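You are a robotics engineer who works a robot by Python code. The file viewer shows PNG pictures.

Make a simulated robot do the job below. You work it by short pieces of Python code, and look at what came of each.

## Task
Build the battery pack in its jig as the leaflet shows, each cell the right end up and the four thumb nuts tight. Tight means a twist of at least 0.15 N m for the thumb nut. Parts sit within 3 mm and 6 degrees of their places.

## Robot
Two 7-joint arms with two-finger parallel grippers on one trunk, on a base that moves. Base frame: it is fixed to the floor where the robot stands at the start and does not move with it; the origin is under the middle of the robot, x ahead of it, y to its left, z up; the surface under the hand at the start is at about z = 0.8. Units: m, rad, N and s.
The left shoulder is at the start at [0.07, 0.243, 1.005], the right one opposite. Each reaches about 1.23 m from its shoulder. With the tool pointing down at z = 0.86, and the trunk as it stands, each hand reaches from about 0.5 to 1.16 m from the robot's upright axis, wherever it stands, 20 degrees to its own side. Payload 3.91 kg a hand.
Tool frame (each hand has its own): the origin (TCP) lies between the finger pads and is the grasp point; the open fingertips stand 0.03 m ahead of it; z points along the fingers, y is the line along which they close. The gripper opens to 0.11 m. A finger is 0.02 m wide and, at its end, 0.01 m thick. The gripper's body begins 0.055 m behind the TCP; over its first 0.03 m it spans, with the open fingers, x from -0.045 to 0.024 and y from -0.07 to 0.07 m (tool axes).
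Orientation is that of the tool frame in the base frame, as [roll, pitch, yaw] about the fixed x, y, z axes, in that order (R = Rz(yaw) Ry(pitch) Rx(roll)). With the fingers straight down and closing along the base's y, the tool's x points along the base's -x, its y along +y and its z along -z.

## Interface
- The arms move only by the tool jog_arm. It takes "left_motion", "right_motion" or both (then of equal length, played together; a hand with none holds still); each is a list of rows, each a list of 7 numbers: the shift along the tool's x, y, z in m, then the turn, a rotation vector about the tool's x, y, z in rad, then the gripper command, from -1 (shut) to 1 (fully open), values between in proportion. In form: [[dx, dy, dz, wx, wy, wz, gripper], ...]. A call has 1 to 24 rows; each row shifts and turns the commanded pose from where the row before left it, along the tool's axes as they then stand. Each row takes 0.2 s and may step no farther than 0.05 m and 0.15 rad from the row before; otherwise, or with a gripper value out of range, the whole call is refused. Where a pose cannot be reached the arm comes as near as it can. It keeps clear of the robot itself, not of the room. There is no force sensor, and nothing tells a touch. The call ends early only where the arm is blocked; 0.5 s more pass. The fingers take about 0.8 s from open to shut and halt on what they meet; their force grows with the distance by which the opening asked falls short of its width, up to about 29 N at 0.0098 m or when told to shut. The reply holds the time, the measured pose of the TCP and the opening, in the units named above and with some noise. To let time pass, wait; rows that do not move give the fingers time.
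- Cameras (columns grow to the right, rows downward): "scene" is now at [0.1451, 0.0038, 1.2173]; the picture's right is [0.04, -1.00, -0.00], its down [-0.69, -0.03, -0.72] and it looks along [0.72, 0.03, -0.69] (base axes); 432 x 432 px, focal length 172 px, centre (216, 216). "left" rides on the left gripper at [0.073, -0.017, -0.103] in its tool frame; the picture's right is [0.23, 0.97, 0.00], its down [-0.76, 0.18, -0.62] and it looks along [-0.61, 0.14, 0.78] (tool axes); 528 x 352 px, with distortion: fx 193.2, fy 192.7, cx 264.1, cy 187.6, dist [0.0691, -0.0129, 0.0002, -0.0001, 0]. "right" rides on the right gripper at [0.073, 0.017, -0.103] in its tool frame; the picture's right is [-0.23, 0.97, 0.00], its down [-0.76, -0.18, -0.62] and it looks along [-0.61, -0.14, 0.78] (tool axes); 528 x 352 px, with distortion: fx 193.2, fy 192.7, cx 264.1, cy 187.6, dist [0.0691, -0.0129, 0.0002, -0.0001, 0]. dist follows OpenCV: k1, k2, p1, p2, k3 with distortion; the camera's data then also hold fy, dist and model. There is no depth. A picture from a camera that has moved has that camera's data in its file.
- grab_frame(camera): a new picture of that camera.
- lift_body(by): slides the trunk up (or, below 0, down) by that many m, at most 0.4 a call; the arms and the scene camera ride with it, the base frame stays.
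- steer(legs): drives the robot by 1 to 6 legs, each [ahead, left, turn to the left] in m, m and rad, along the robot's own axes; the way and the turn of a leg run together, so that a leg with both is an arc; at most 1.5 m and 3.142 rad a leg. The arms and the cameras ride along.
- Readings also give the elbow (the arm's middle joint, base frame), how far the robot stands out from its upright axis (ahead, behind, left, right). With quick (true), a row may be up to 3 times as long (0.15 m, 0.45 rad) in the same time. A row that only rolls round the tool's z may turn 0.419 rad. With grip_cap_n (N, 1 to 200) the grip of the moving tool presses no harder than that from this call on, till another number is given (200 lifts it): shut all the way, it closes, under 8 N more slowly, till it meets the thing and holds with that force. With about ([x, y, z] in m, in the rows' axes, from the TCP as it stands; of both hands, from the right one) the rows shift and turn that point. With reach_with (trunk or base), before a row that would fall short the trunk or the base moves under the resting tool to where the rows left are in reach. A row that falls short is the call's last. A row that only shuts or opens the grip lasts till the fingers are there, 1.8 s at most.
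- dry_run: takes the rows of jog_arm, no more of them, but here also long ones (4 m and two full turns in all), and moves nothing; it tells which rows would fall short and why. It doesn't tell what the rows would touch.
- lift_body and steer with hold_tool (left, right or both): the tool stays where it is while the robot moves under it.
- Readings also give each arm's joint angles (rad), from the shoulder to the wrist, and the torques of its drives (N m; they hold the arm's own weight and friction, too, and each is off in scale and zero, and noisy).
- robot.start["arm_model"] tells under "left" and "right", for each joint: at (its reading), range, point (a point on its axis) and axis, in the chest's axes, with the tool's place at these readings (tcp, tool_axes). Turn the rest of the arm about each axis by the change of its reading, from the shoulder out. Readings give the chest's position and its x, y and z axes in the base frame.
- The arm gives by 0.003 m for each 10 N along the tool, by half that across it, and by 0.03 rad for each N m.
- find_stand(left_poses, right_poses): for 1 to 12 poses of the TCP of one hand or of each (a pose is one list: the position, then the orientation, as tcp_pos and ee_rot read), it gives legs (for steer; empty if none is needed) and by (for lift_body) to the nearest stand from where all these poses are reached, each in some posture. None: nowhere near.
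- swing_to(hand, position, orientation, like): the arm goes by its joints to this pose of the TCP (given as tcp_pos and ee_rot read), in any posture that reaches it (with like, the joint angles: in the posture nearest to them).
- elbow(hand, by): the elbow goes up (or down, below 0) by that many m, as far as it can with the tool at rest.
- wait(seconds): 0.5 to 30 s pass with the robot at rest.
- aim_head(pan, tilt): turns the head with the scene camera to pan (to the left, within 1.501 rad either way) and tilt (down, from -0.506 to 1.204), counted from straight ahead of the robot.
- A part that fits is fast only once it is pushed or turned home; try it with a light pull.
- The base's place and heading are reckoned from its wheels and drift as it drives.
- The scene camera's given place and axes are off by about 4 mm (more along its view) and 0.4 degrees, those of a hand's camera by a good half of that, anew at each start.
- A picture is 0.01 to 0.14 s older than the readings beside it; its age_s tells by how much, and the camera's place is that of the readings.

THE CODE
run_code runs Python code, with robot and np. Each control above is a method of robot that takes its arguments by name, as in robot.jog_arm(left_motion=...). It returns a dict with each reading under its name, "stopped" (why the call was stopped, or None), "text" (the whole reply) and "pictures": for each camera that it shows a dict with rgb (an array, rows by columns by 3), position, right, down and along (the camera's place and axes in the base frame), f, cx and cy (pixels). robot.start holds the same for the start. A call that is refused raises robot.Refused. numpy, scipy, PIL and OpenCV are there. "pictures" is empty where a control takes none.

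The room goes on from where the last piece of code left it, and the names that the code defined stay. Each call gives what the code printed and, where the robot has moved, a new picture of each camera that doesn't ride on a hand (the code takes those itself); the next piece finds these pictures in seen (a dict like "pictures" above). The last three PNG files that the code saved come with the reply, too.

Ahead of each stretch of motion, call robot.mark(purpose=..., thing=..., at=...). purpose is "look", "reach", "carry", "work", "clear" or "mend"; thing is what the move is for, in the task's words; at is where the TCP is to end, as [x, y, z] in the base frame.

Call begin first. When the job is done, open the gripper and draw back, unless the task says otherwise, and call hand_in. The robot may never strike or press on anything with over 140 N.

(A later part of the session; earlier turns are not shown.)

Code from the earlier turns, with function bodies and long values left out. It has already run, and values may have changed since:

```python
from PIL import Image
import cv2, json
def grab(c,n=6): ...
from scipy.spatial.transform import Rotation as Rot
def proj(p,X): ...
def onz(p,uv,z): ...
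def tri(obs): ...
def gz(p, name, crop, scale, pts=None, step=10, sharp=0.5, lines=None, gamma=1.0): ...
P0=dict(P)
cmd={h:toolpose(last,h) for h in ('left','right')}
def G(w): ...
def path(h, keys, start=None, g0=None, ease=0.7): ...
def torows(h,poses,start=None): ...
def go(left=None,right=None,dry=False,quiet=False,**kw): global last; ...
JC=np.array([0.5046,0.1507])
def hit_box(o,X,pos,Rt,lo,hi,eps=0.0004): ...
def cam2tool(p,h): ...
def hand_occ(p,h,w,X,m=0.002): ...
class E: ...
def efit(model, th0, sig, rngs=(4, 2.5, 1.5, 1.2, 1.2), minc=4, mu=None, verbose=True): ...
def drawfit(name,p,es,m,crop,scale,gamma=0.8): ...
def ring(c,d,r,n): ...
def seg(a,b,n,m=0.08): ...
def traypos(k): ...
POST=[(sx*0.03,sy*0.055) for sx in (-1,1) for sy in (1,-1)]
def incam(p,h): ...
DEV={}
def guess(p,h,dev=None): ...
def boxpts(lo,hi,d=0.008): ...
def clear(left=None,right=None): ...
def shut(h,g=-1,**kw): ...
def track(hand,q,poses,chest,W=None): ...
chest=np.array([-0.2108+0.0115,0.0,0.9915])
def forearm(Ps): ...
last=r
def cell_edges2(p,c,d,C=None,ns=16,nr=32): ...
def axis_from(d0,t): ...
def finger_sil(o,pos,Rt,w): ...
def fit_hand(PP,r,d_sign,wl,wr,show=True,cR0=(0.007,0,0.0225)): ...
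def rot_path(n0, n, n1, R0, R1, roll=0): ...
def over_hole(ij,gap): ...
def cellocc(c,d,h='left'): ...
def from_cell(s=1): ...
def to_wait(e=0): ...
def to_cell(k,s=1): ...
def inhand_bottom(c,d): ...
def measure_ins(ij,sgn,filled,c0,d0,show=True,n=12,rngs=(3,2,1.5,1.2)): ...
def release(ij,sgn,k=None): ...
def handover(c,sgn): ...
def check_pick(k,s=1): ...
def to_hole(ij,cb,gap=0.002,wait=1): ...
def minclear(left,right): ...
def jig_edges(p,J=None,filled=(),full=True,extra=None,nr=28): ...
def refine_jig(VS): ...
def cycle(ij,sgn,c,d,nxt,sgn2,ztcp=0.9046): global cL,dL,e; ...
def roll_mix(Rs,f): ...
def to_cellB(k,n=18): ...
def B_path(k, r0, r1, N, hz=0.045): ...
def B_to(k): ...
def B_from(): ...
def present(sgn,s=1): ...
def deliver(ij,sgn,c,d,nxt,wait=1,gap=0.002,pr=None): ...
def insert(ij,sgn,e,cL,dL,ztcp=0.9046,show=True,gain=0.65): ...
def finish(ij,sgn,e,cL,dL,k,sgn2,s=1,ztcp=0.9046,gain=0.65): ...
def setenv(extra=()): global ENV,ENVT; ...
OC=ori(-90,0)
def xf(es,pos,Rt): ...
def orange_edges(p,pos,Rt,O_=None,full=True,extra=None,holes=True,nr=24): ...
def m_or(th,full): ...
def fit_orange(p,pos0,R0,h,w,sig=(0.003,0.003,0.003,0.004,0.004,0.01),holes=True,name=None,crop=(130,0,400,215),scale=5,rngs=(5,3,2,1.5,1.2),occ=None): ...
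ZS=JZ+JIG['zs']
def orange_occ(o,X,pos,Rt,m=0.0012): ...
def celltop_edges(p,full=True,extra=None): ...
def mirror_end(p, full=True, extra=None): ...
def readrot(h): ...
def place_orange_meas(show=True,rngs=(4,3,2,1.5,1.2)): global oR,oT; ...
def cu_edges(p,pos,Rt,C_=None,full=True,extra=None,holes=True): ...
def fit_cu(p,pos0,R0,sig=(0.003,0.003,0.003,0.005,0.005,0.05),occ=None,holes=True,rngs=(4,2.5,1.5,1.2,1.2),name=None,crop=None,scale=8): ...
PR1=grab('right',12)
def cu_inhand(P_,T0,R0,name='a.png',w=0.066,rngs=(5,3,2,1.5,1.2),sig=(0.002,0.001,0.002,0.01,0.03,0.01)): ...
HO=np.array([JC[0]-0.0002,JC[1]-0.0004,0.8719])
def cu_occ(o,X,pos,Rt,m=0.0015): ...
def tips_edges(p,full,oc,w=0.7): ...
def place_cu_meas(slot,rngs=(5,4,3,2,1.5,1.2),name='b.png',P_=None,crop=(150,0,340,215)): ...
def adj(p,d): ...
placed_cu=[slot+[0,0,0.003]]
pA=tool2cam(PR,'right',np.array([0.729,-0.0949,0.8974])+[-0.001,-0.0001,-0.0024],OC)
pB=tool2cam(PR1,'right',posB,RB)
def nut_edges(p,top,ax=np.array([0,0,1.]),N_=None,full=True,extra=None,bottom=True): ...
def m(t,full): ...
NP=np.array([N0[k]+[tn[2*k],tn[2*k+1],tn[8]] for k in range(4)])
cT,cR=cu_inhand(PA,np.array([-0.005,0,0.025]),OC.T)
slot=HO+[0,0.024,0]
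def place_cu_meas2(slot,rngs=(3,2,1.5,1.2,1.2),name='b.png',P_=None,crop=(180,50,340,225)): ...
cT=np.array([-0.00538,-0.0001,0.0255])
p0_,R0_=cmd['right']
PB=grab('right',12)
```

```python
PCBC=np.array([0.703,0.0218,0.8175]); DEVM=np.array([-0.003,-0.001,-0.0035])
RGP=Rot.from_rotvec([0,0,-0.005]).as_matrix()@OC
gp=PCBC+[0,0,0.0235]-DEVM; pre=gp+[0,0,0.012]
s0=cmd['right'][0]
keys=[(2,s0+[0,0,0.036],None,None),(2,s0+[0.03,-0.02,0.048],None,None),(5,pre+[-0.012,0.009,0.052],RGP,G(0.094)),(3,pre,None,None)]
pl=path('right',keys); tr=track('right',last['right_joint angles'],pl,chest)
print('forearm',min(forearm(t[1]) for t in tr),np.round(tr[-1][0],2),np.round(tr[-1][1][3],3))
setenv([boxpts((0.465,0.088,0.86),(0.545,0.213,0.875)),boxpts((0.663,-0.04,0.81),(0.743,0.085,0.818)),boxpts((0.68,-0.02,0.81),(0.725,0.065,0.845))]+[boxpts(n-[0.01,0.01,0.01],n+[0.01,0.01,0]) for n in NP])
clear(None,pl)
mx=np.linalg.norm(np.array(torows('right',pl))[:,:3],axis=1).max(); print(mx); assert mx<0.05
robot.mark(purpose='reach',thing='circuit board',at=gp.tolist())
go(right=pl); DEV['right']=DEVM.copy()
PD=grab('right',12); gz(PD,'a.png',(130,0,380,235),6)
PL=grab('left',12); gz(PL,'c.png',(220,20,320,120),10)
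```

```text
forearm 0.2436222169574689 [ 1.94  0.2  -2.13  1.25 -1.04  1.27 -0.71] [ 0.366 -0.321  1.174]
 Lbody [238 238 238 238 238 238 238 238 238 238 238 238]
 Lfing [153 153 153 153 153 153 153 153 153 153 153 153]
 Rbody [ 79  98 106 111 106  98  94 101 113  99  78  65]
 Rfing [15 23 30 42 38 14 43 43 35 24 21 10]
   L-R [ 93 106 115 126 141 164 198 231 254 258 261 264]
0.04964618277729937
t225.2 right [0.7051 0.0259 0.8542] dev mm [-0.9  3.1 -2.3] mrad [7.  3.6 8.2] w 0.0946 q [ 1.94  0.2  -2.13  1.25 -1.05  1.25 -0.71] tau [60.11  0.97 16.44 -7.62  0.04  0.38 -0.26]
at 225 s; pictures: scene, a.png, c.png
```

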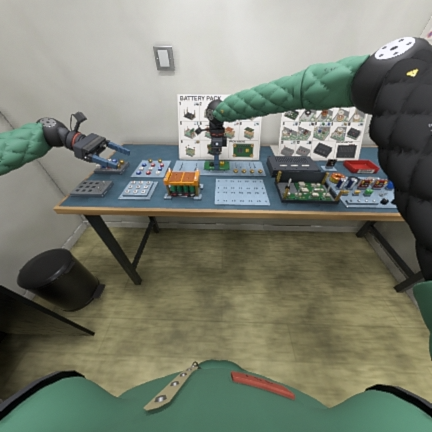

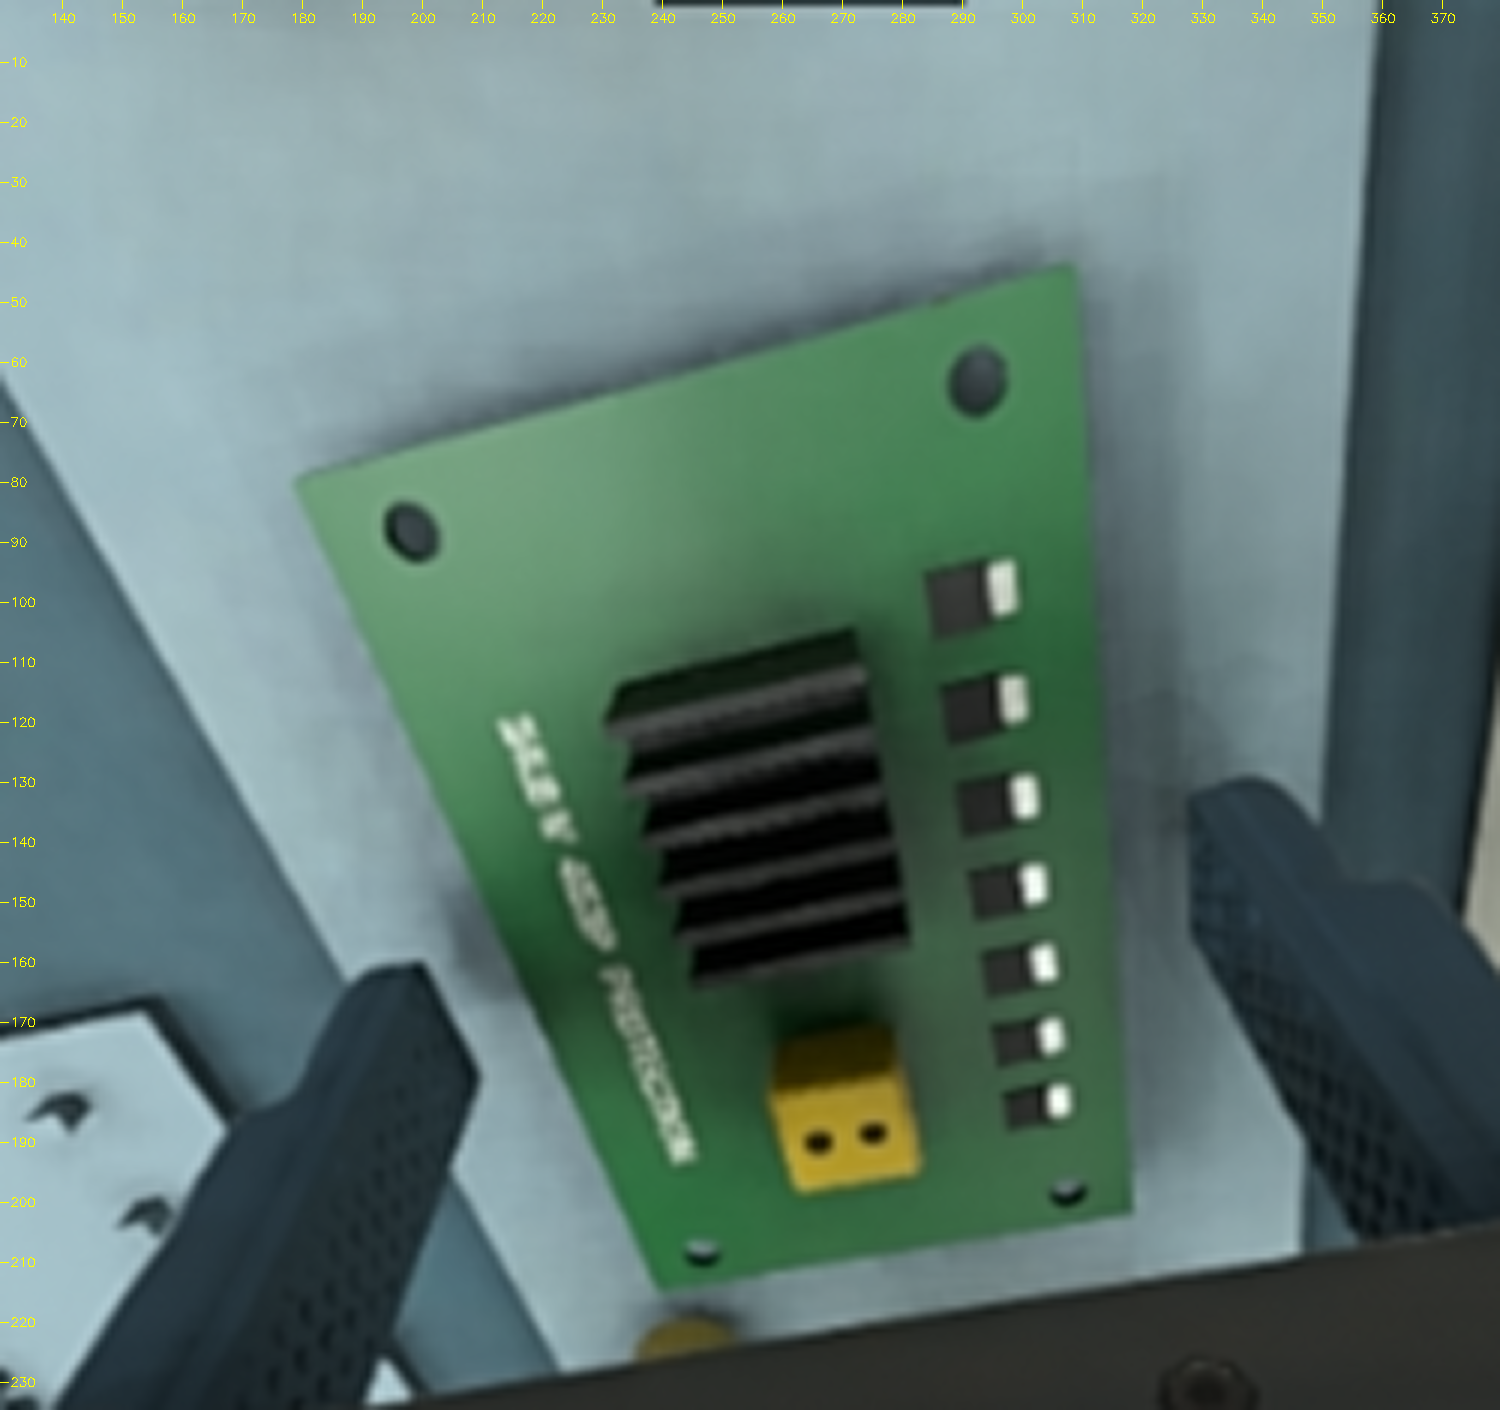

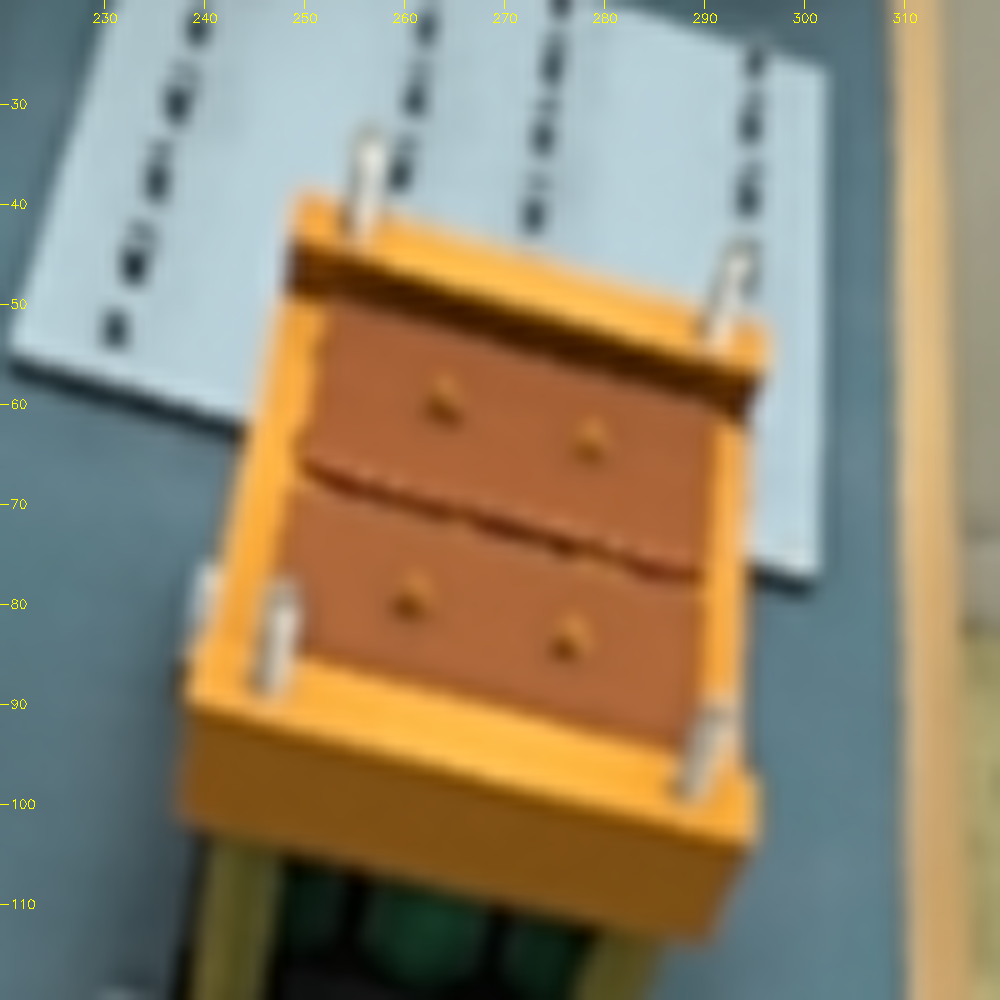

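```python
PCB=dict(hx=0.040,hy=0.062,rh=0.0029,t=0.002)
PCH=np.array([-0.5,1,-0.5])
def pcb_edges(p,pos,Rt,B=None,full=True,extra=None,holes=True):
    B=B or PCB;es=[];o=p['position'];ex,ey,ez=Rt.T;ol=Rt.T@(o-pos)
    for s in (1,-1):
        dz=-B['t'] if s*ol[0]>B['hx'] else 0
        X,T=seg(pos+ex*s*B['hx']-ey*B['hy']+ez*dz,pos+ex*s*B['hx']+ey*B['hy']+ez*dz,26,0.05); es.append(E(X,T,-s*ex,PCH,tag='px%d'%s))
        dz=-B['t'] if s*ol[1]>B['hy'] else 0
        X,T=seg(pos+ey*s*B['hy']-ex*B['hx']+ez*dz,pos+ey*s*B['hy']+ex*B['hx']+ez*dz,20,0.05); es.append(E(X,T,-s*ey,PCH,tag='py%d'%s))
    for sx,sy in POST:
        X,T,O=ring(pos+ex*sx+ey*sy,ez,B['rh'],16); es.append(E(X,T,O,np.array([-0.3,1,-0.5]),tag='ph%d'%np.sign(sy),vis=np.full(16,holes),w=1 if sy>0 else 0.5))
    if full and extra:
        for e in es: e.vis=e.vis&~extra(e.X)
    return es
pr=guess(PD,'right')
def m(t,full):
    B=dict(PCB,hx=PCB['hx']+t[6],hy=PCB['hy']+t[7],rh=PCB['rh']+t[8])
    return [(pr,pcb_edges(pr,PCBC+t[:3],Rot.from_rotvec(t[3:6]).as_matrix(),B,full,lambda X:hand_occ(pr,'right',0.096,X)))]
tp,sd,M=efit(m,np.zeros(9),[0.003]*3+[0.01,0.01,0.03]+[0.001]*3,rngs=(6,4,2.5,1.5,1.2,1.2))
print(PCBC+tp[:3],tp[3:6],tp[6:]*1000,sd*1000); drawfit('a.png',pr,m(tp,True)[0][1],M[0],(165,30,335,225),7)
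def leafview(p,name,dx=0.0):
    u=np.arange(0.22,-0.22,-0.0003);v=np.arange(0.33,-0.005,-0.0003);V,U=np.meshgrid(v,u,indexing='ij')
    X=np.stack([0.79+dx+V*np.sin(np.radians(35)),U+0.015,0.802+V*np.cos(np.radians(35))],-1);uv=proj(p,X).astype(np.float32)
    a=cv2.remap(np.asarray(p['rgb']).astype(np.float32),uv[...,0],uv[...,1],cv2.INTER_CUBIC);a=a+0.7*(a-cv2.GaussianBlur(a,(0,0),5))
    Image.fromarray(np.clip(a,0,255).astype(np.uint8)).save(name)
leafview(P0['left'],'b.png'); leafview(pr,'c.png',0.004)
```

```text
fit n 123 mad 0.09 {'ph-1': (19, 0.22, 0.24), 'ph1': (32, -0.0, 0.05), 'px-1': (26, -0.02, 0.07), 'px1': (26, -0.02, 0.11), 'py1': (20, 0.01, 0.06)}
[0.7028 0.0208 0.8169] [ 0.0007 -0.0012 -0.0112] [-0.0799 -0.0933 -0.1123] [0.1051 0.0973 0.4832 5.5912 8.2648 1.6036 0.153  0.1225 0.0605]
code106:23: RuntimeWarning: overflow encountered in cast
  X=np.stack([0.79+dx+V*np.sin(np.radians(35)),U+0.015,0.802+V*np.cos(np.radians(35))],-1);uv=proj(p,X).astype(np.float32)
at 225 s; pictures: a.png, b.png, c.png
```

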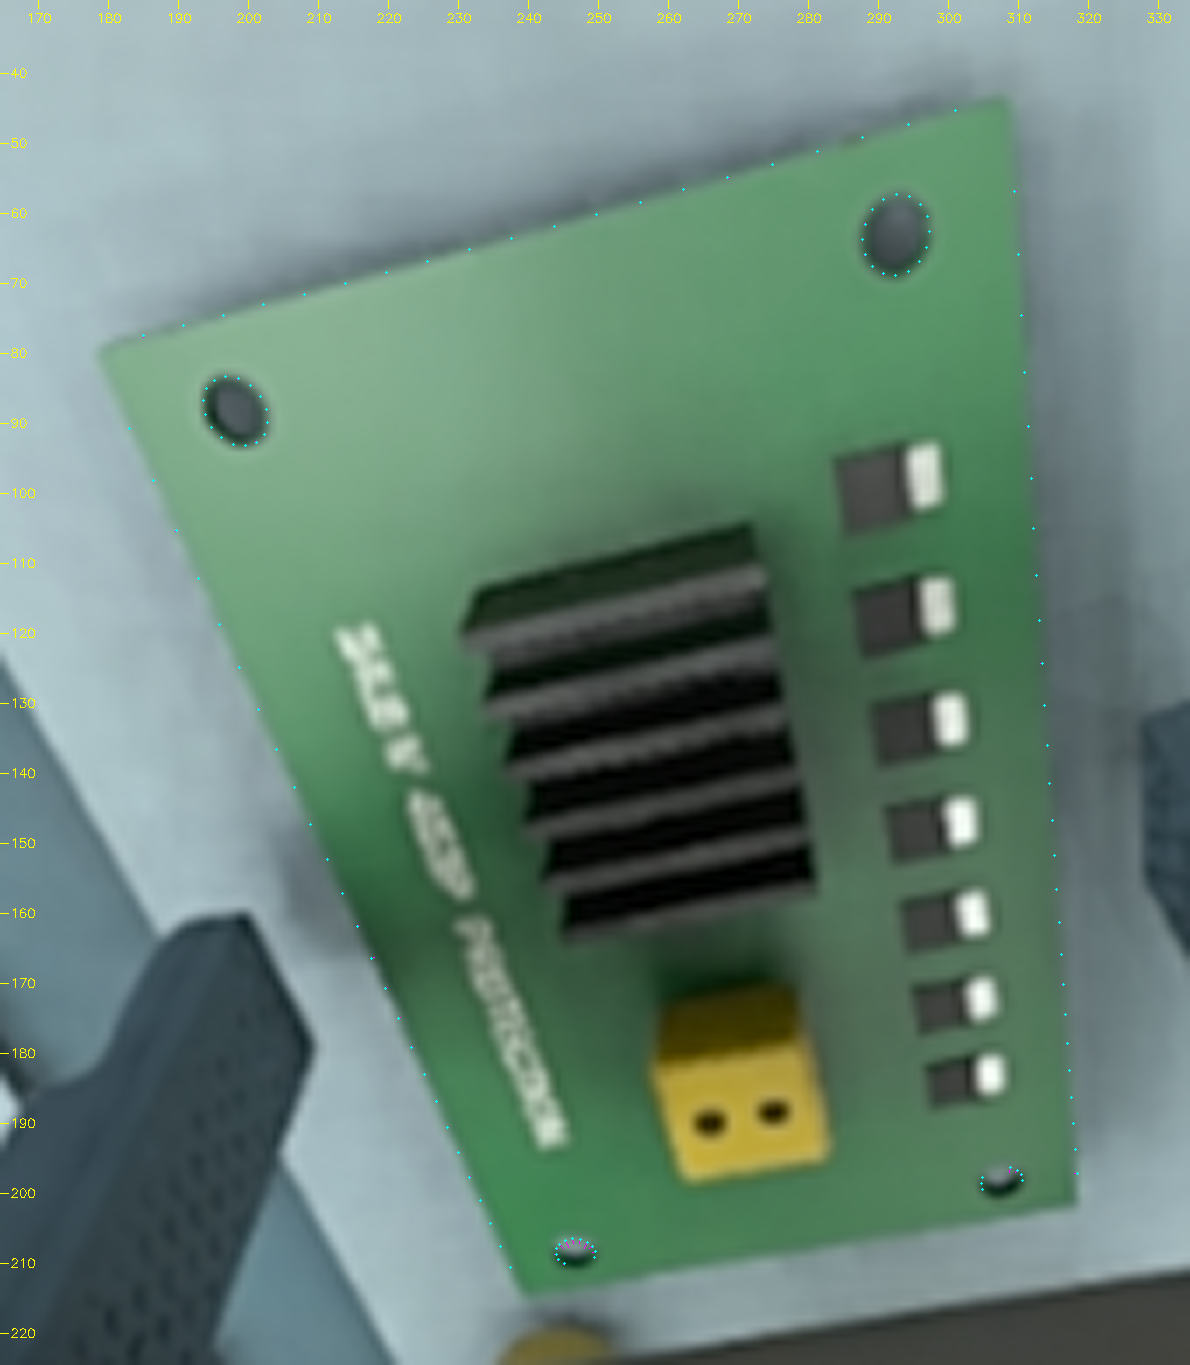

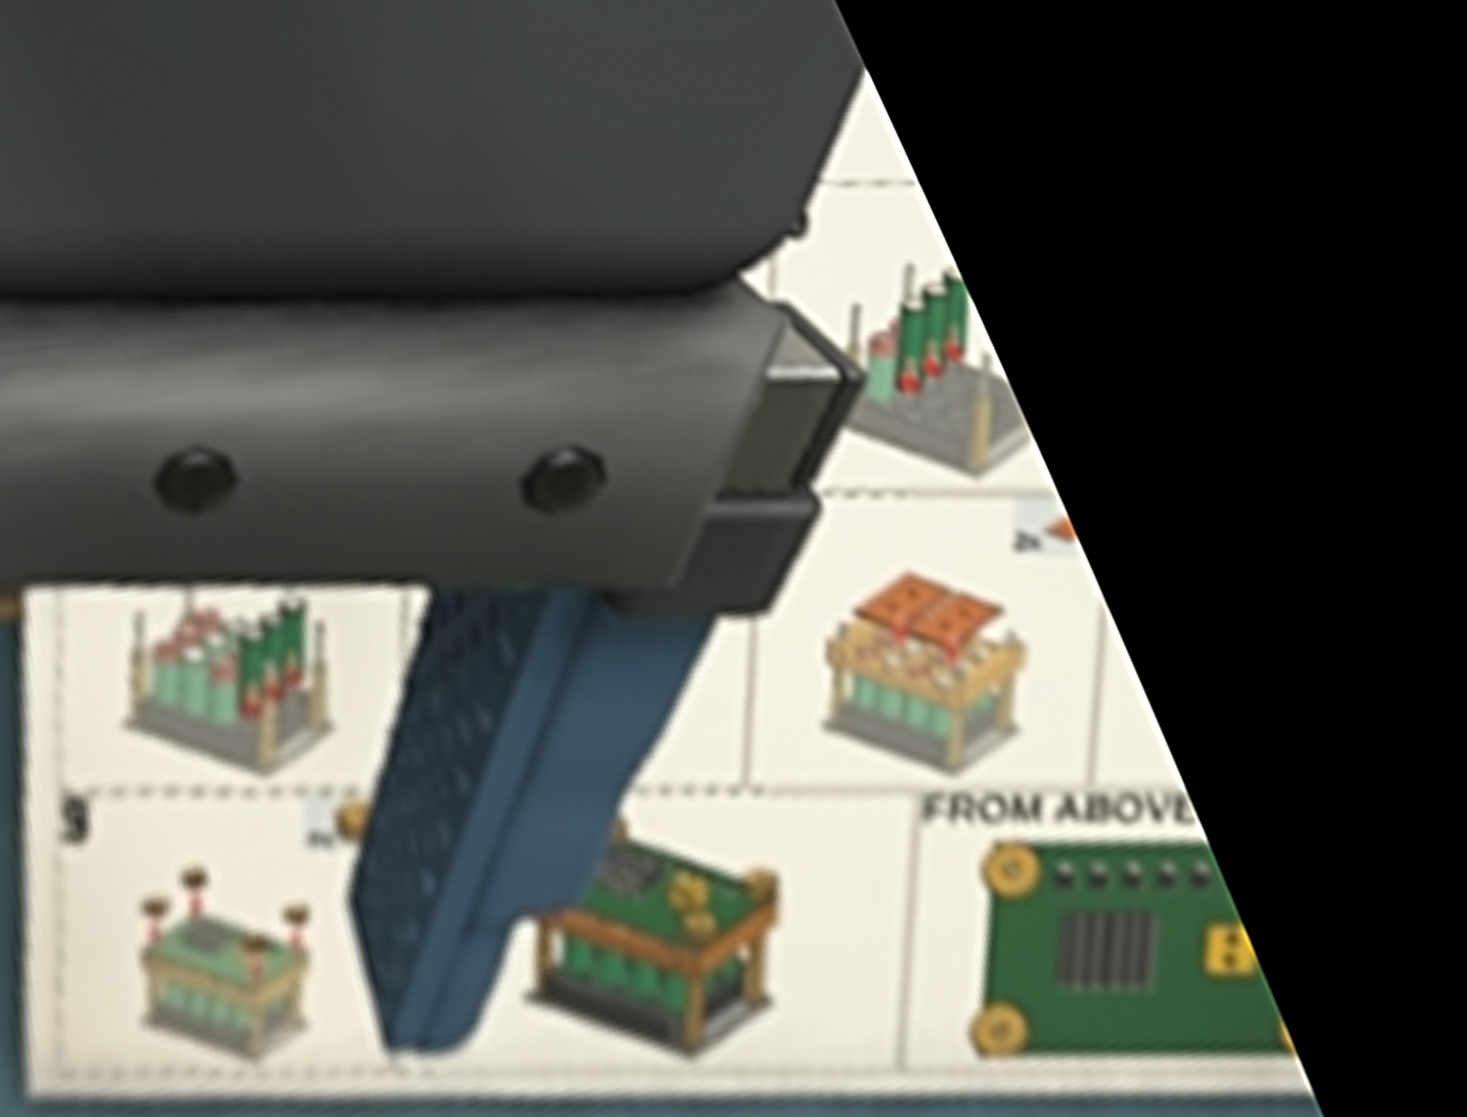

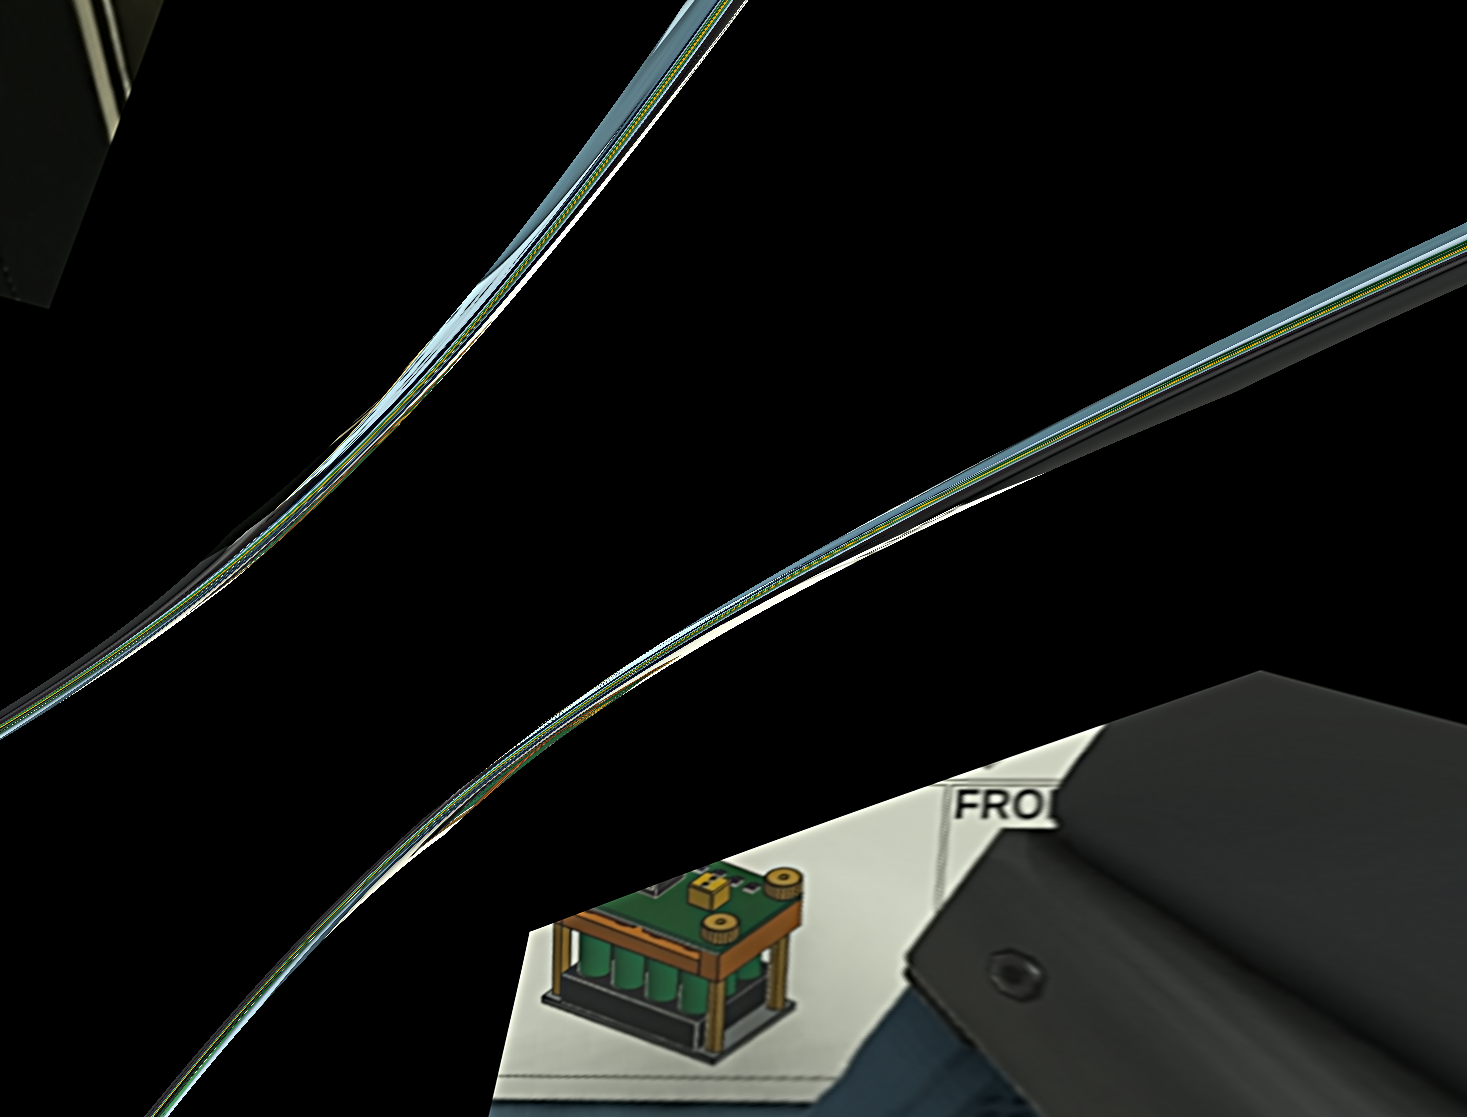

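```python
PCB.update(hx=0.03992,hy=0.0619,rh=0.0028)
PCBb=PCBC+tp[:3]
RGP=Rot.from_rotvec([0,0,-0.011]).as_matrix()@OC
t=PCBb+[0,0,0.023]-DEV['right']; d=t-cmd['right'][0]; print(d)
go(right=[(3,cmd['right'][0]+d*[0.8,0.8,1],RGP,None)],quiet=True)
shut('right')
def pcb_inhand(P_,T0,R0,name='a.png',w=0.080,rngs=(5,3,2,1.5,1.2),sig=(0.002,0.001,0.002,0.01,0.02,0.01),holes=True):
    pt=incam(P_,'right'); f=lambda t:(T0+t[:3],Rot.from_rotvec(t[3:6]).as_matrix()@R0)
    m=lambda t,full:[(pt,pcb_edges(pt,*f(t),None,full,lambda X:hand_occ(pt,'right',w+0.002,X,0.001),holes))]
    t,sd,M=efit(m,np.zeros(6),sig,rngs=rngs); T_,R_=f(t)
    if name: drawfit(name,pt,m(t,True)[0][1],M[0],(160,30,340,230),7)
    print('   in hand',np.round(T_*1000,2),'mrad',np.round(1000*Rot.from_matrix(OC@R_).as_rotvec(),1),'sd',np.round(sd*1000,2))
    return T_,R_
PA=grab('right',12); bT,bR=pcb_inhand(PA,np.array([0,0,0.023]),OC.T)
```

```text
[-0.0002 -0.001  -0.0131]
t227.3 right [0.707  0.0252 0.8419] dev mm [ 1.1  3.2 -1.5] mrad [3.  3.6 7.2] w 0.0793 q [ 1.93  0.2  -2.13  1.25 -1.06  1.24 -0.7 ] tau [59.2   0.35 15.87 -6.85  0.07  0.27 -0.27]
  fit n 98 mad 0.08 {'ph1': (32, -0.0, 0.05), 'px-1': (23, 0.03, 0.11), 'px1': (23, 0.04, 0.12), 'py1': (20, 0.01, 0.07)}
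   in hand [ 0.42 -0.   22.83] mrad [ 2.  -1.6  1.9] sd [0.06 0.1  0.37 8.12 6.81 1.72]
at 227 s; pictures: scene, a.png
```

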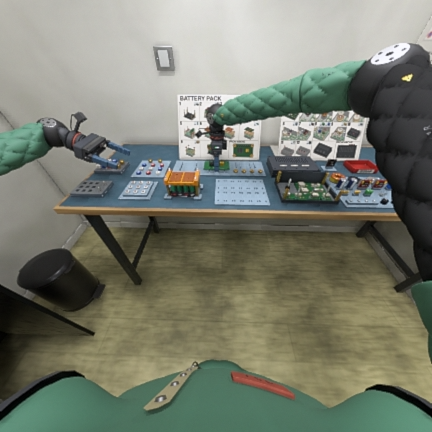

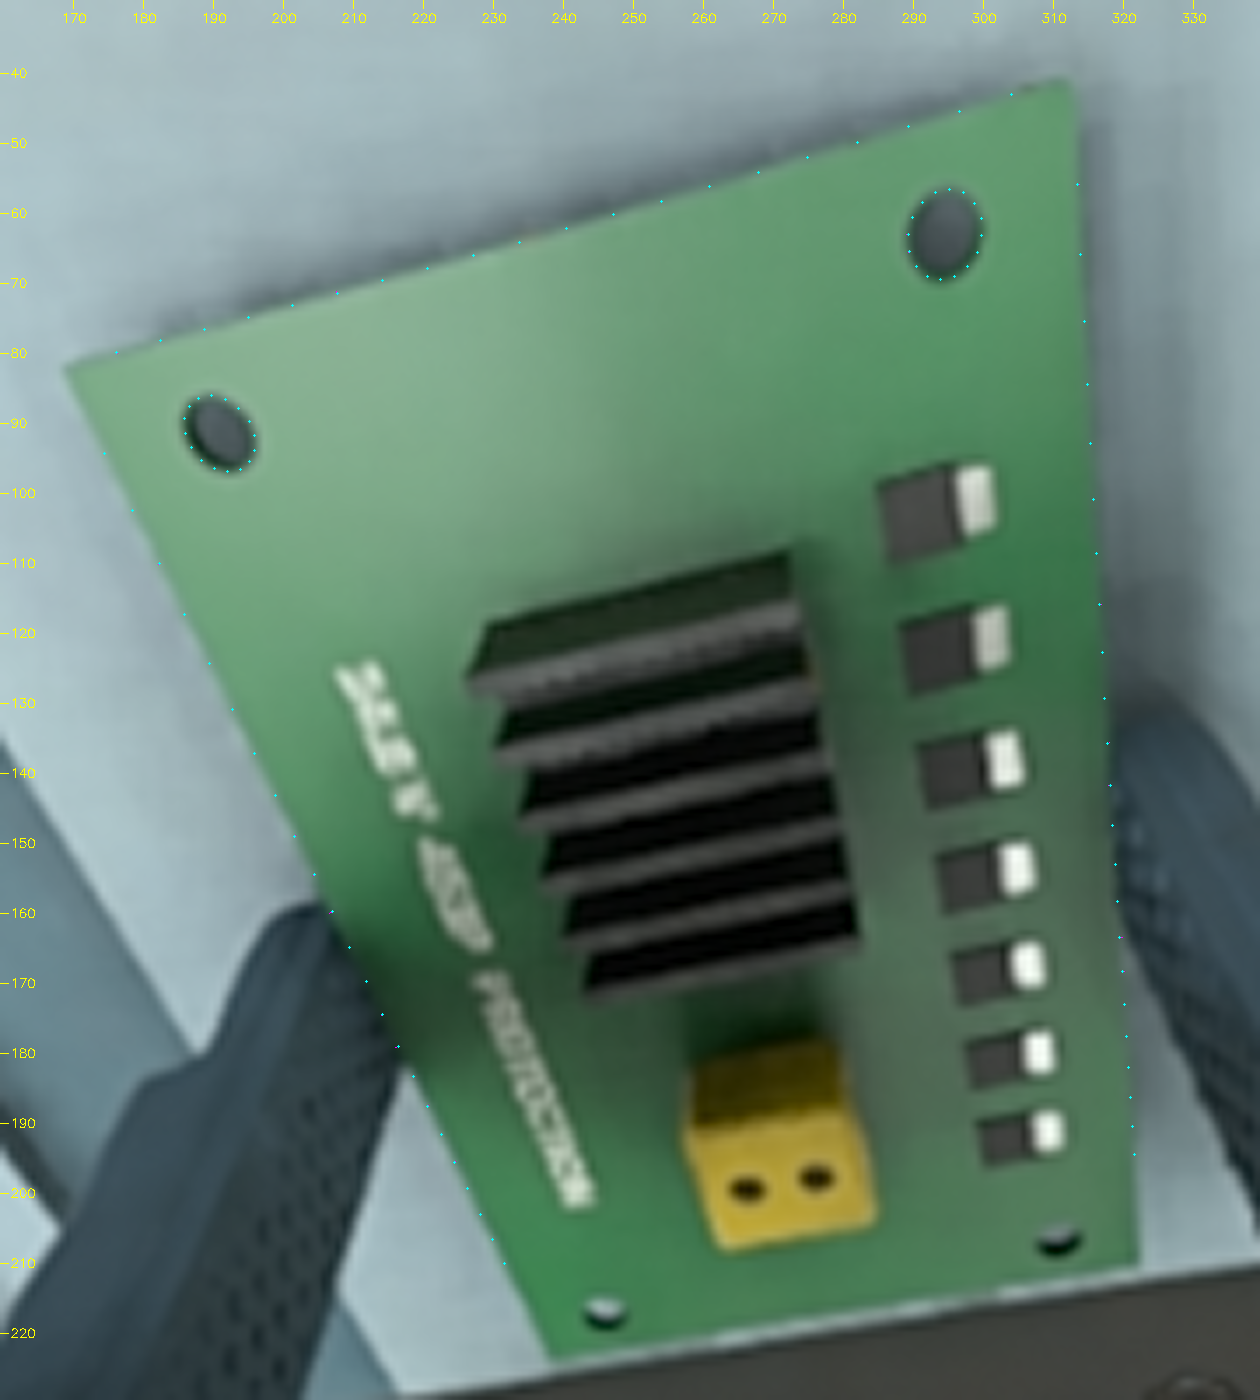

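```python
DEVJ=np.array([-0.0022,0.0005,-0.0013]); DEV['right']=DEVJ.copy()
RP=Rot.from_rotvec([0.001,0,-0.007]).as_matrix()@OC
hov=np.array([JC[0],JC[1],ZS+0.003+0.0045])-RP@bT-DEVJ; print(hov)
s0=cmd['right'][0]
keys=[(2,s0+[0,0,0.028],None,None),(3,s0+[-0.04,0.025,0.095],None,None),(5,hov+[0.014,-0.009,0.026],RP,None),(2,hov+[0,0,0.012],None,None),(2,hov,None,None)]
pl=path('right',keys); tr=track('right',last['right_joint angles'],pl,chest)
print('forearm',min(forearm(t[1]) for t in tr)); print(np.round([x[0] for x in pl],3))
mx=np.linalg.norm(np.array(torows('right',pl))[:,:3],axis=1).max(); print(mx); assert mx<0.05
robot.mark(purpose='carry',thing='circuit board',at=(hov-[0,0,0.017]).tolist())
go(right=pl)
PB=grab('right',12); _=pcb_inhand(PB,bT,bR,rngs=(3,2,1.5,1.2),sig=(0.001,0.001,0.001,0.01,0.01,0.01),holes=False)
PL=grab('left',12); gz(PL,'c.png',(220,10,320,120),10)
```

```text
[0.5068 0.1498 0.9249]
forearm 0.24152162323378326
[[0.706 0.022 0.854]
 [0.706 0.022 0.871]
 [0.697 0.027 0.895]
 [0.683 0.037 0.921]
 [0.666 0.047 0.938]
 [0.64  0.064 0.942]
 [0.607 0.085 0.945]
 [0.573 0.107 0.948]
 [0.543 0.127 0.95 ]
 [0.521 0.141 0.951]
 [0.512 0.146 0.945]
 [0.507 0.15  0.937]
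 [0.507 0.15  0.93 ]
 [0.507 0.15  0.925]]
0.040630737005163
t230.5 right [0.5065 0.1518 0.9224] dev mm [-0.3  2.  -2.5] mrad [1.  2.6 3.2] w 0.0793 q [ 2.14  0.14 -2.06  1.65 -1.    1.18 -0.32] tau [50.87  4.16 17.33 -8.78  0.18  0.45 -0.3 ]
  fit n 62 mad 0.11 {'px-1': (20, -0.01, 0.11), 'px1': (22, 0.01, 0.13), 'py1': (20, 0.01, 0.08)}
   in hand [ 0.49 -0.02 22.67] mrad [ 3.5 -1.2  0.9] sd [0.08 0.16 0.38 9.68 7.01 2.51]
at 231 s; pictures: scene, a.png, c.png
```

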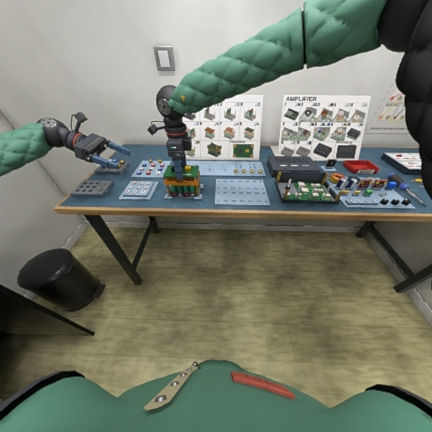

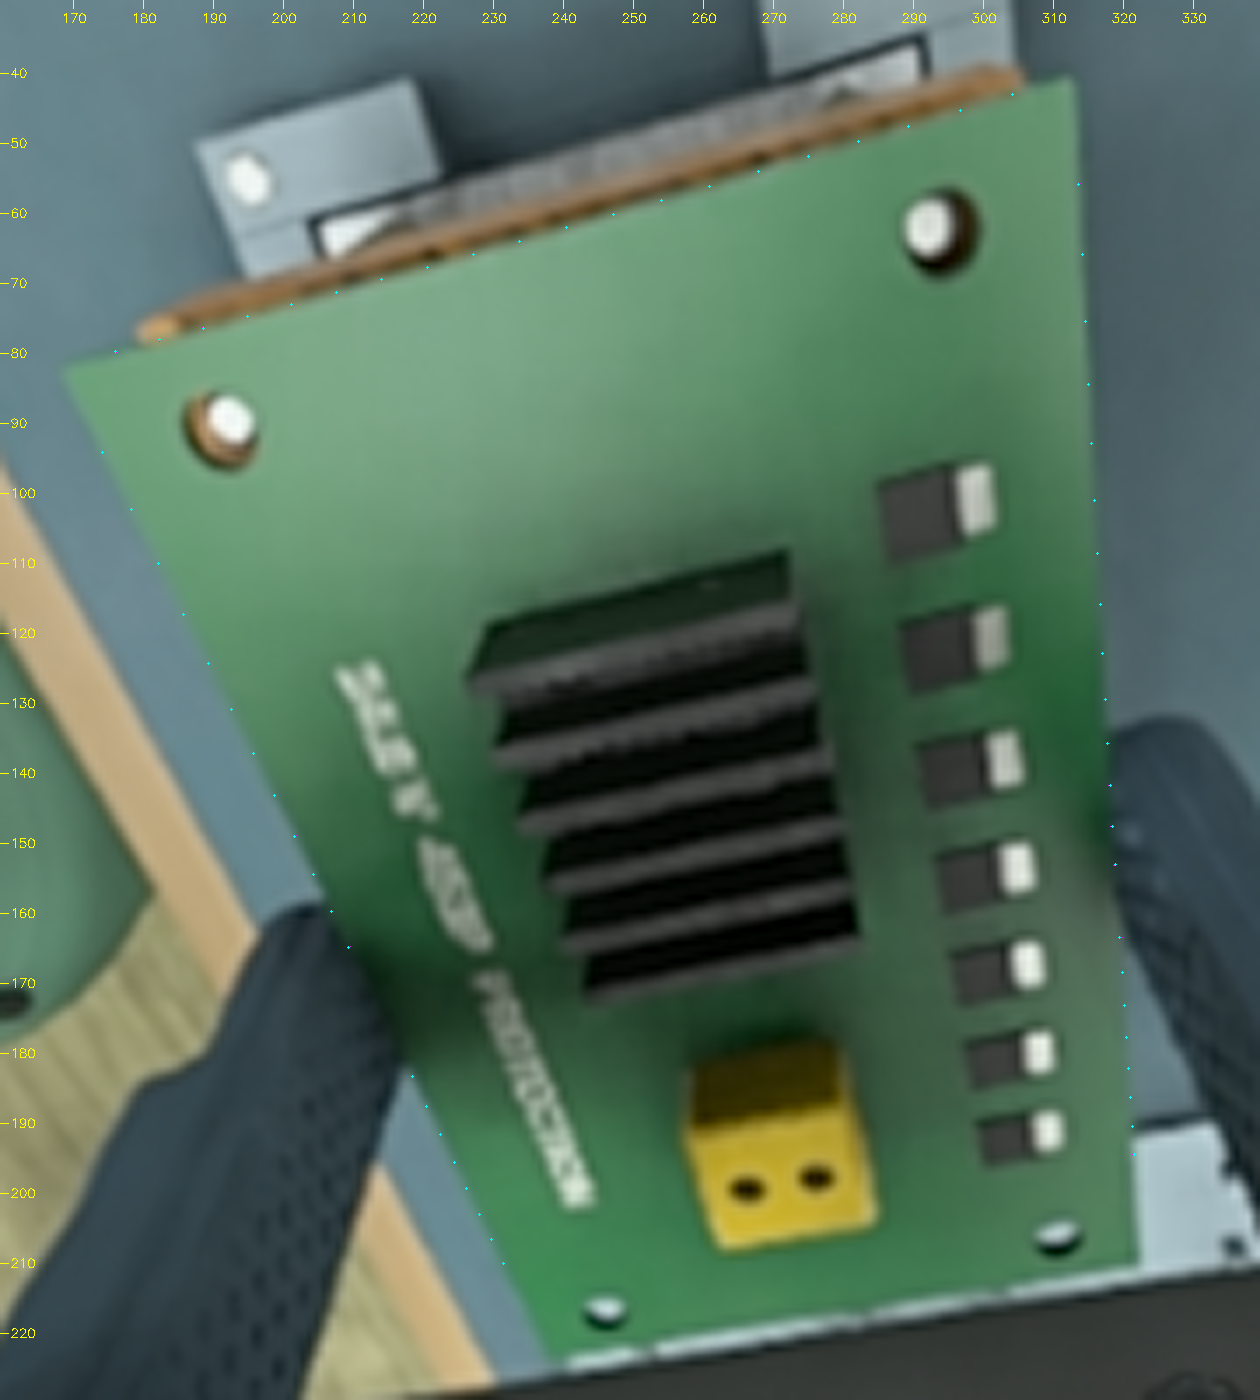

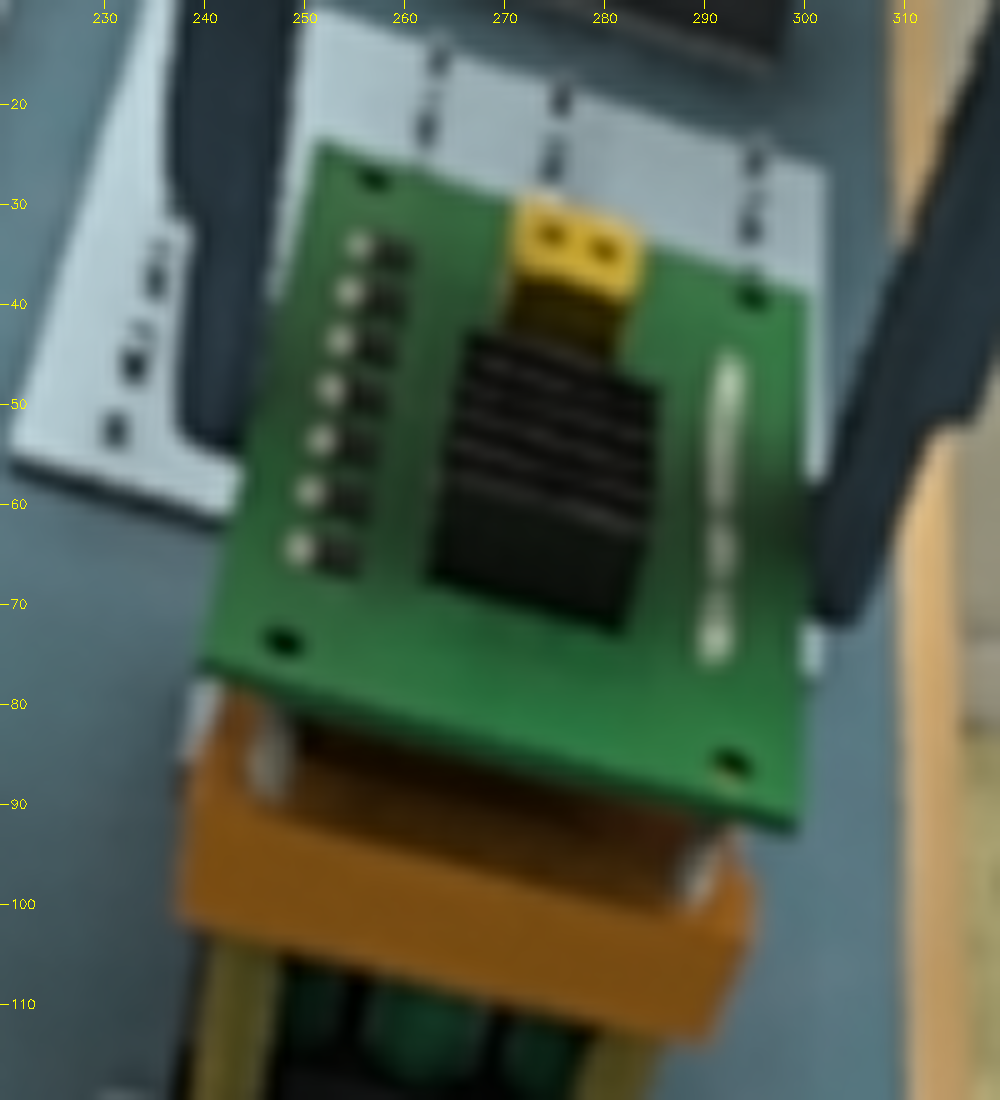

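```python
def place_pcb_meas(P_=None,name='b.png',rngs=(3,2,1.5,1.2,1.2)):
    P_=P_ or grab('right',12); p0=guess(P_,'right');Z=np.array([0,0,1.])
    def m(th,full):
        p=adj(p0,th);pos,Rt=cam2tool(p,'right');o=p['position'];bp,Rb=pos+Rt@bT,Rt@bR
        oc=lambda X:hit_box(o,X,bp,Rb,(-0.041,-0.063,-0.003),(0.041,0.063,0))|hit_box(o,X,HO,np.eye(3),(-0.041,-0.0635,-0.0125),(0.041,0.0635,0.009))
        es=[]
        for e in mirror_end(p,full,oc):
            if e.tag!='pyL': e.X=e.X+[th[7],th[8],0]
            es.append(e)
        for sx,sy in POST:
            if sy<0: continue
            X,T,O=ring(np.array([JC[0]+sx,JC[1]+sy,ZS]),Z,0.00185+th[6],16)
            q=X+(o-X)*((bp[2]-X[:,2])/(o[2]-X[:,2]))[:,None]; ins=PCB['rh']-np.linalg.norm((q-(bp+Rb@[sx,sy,0]))[:,:2],axis=1)
            es.append(E(X,T,-O,np.array([0,0.3,0.7]),tag='tip',vis=(ins>0.0002)|(bp[2]<ZS)))
        return [(p,es)]
    th,sd,M=efit(m,np.zeros(9),[0.003]*3+[0.003,0.003,0.008]+[0.0002,0.0005,0.0005],rngs=rngs)
    p,es=m(th,True)[0];pos,Rt=cam2tool(p,'right');DEV['right']=pos-cmd['right'][0]
    if name: drawfit(name,p,es,M[0],(165,15,320,110),9)
    bp,Rb=pos+Rt@bT,Rt@bR; rv=Rot.from_matrix(Rb).as_rotvec(); e=bp-[JC[0],JC[1],ZS]
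    print('   dev',np.round(DEV['right']*1000,2),'tool mrad',np.round(1000*Rot.from_matrix(Rt@cmd['right'][1].T).as_rotvec(),1),'sd',np.round(sd[:6]*1000,2),'par',np.round(th[6:]*1000,2))
    print('   board top - tips',np.round(e*1000,2),'mrad',np.round(rv*1000,1),'holes',[np.round(1000*(e+Rb@[sx,sy,0]-[sx,sy,0]),2).tolist() for sx,sy in POST])
    return e,rv,p
e,rv,p=place_pcb_meas(PB)
```

```text
fit n 77 mad 0.08 {'bxL': (8, 0.06, 0.07), 'byL': (16, 0.01, 0.06), 'pyL': (14, 0.15, 0.15), 'screwL': (20, -0.02, 0.05), 'tip': (19, -0.03, 0.11)}
   dev [-1.56  0.45 -3.16] tool mrad [-4.  -0.4  5.1] sd [0.39 0.3  0.45 1.63 2.65 1.87] par [-0.13 -0.15 -0.06]
   board top - tips [ 0.65 -0.14  5.64] mrad [-1.  -2.   0.1] holes [[0.65, -0.14, 5.53], [0.66, -0.14, 5.63], [0.65, -0.14, 5.65], [0.66, -0.14, 5.75]]
at 231 s; pictures: b.png
```

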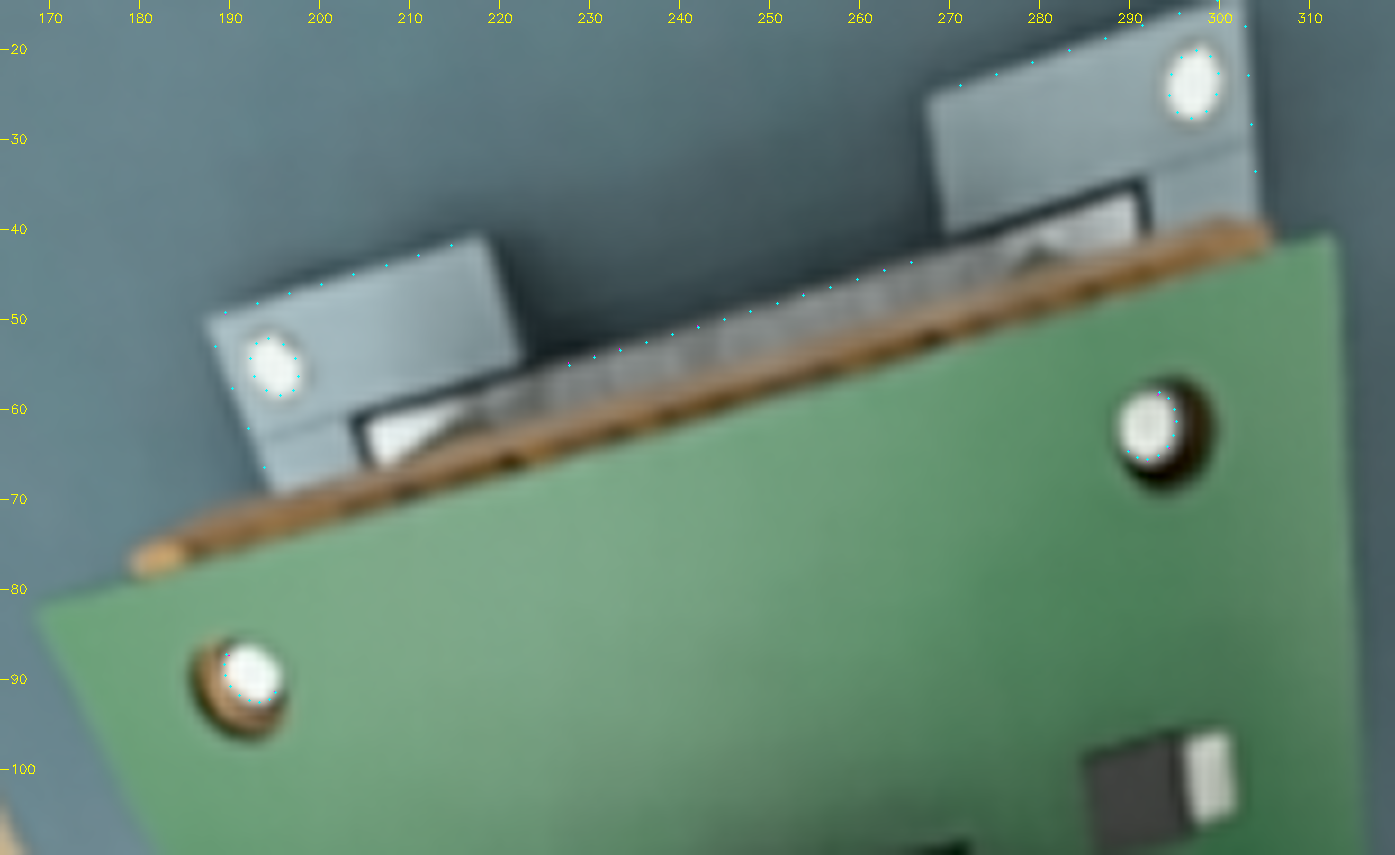

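```python
p0_,R0_=cmd['right']
go(right=[(1,p0_+np.array([-0.0004,0.0001,-0.0012]),None,None),(3,p0_+np.array([-0.0004,0.0001,-0.0070]),None,None)])
PB=grab('right',12); e,rv,p=place_pcb_meas(PB,name=None)
_=pcb_inhand(PB,bT,bR,rngs=(3,2,1.5,1.2),sig=(0.001,0.001,0.001,0.01,0.02,0.01),holes=False)
```

```text
t231.7 right [0.5042 0.1529 0.9163] dev mm [-2.2  3.  -1.6] mrad [1.  2.6 3.2] w 0.0793 q [ 2.13  0.14 -2.06  1.65 -1.01  1.18 -0.31] tau [50.61  4.97 17.36 -8.23  0.07  0.33 -0.29]
  fit n 90 mad 0.08 {'bxL': (8, 0.04, 0.04), 'byL': (16, -0.01, 0.09), 'pyL': (14, 0.1, 0.12), 'screwL': (20, -0.02, 0.09), 'tip': (32, -0.03, 0.08)}
   dev [-1.89  0.99 -2.9 ] tool mrad [-3.6 -0.1  5.5] sd [0.36 0.23 0.3  1.44 2.64 1.68] par [-0.15 -0.13 -0.06]
   board top - tips [-0.09  0.51 -1.1 ] mrad [-0.6 -1.7  0.4] holes [[-0.11, 0.49, -1.19], [-0.07, 0.49, -1.12], [-0.11, 0.52, -1.09], [-0.07, 0.52, -1.02]]
  fit n 62 mad 0.10 {'px-1': (20, 0.03, 0.09), 'px1': (22, 0.04, 0.15), 'py1': (20, 0.01, 0.07)}
   in hand [ 0.46 -0.01 22.64] mrad [ 4.7 -1.3  0.9] sd [0.08 0.16 0.38 9.67 8.7  2.5 ]
at 232 s; pictures: scene, a.png
```

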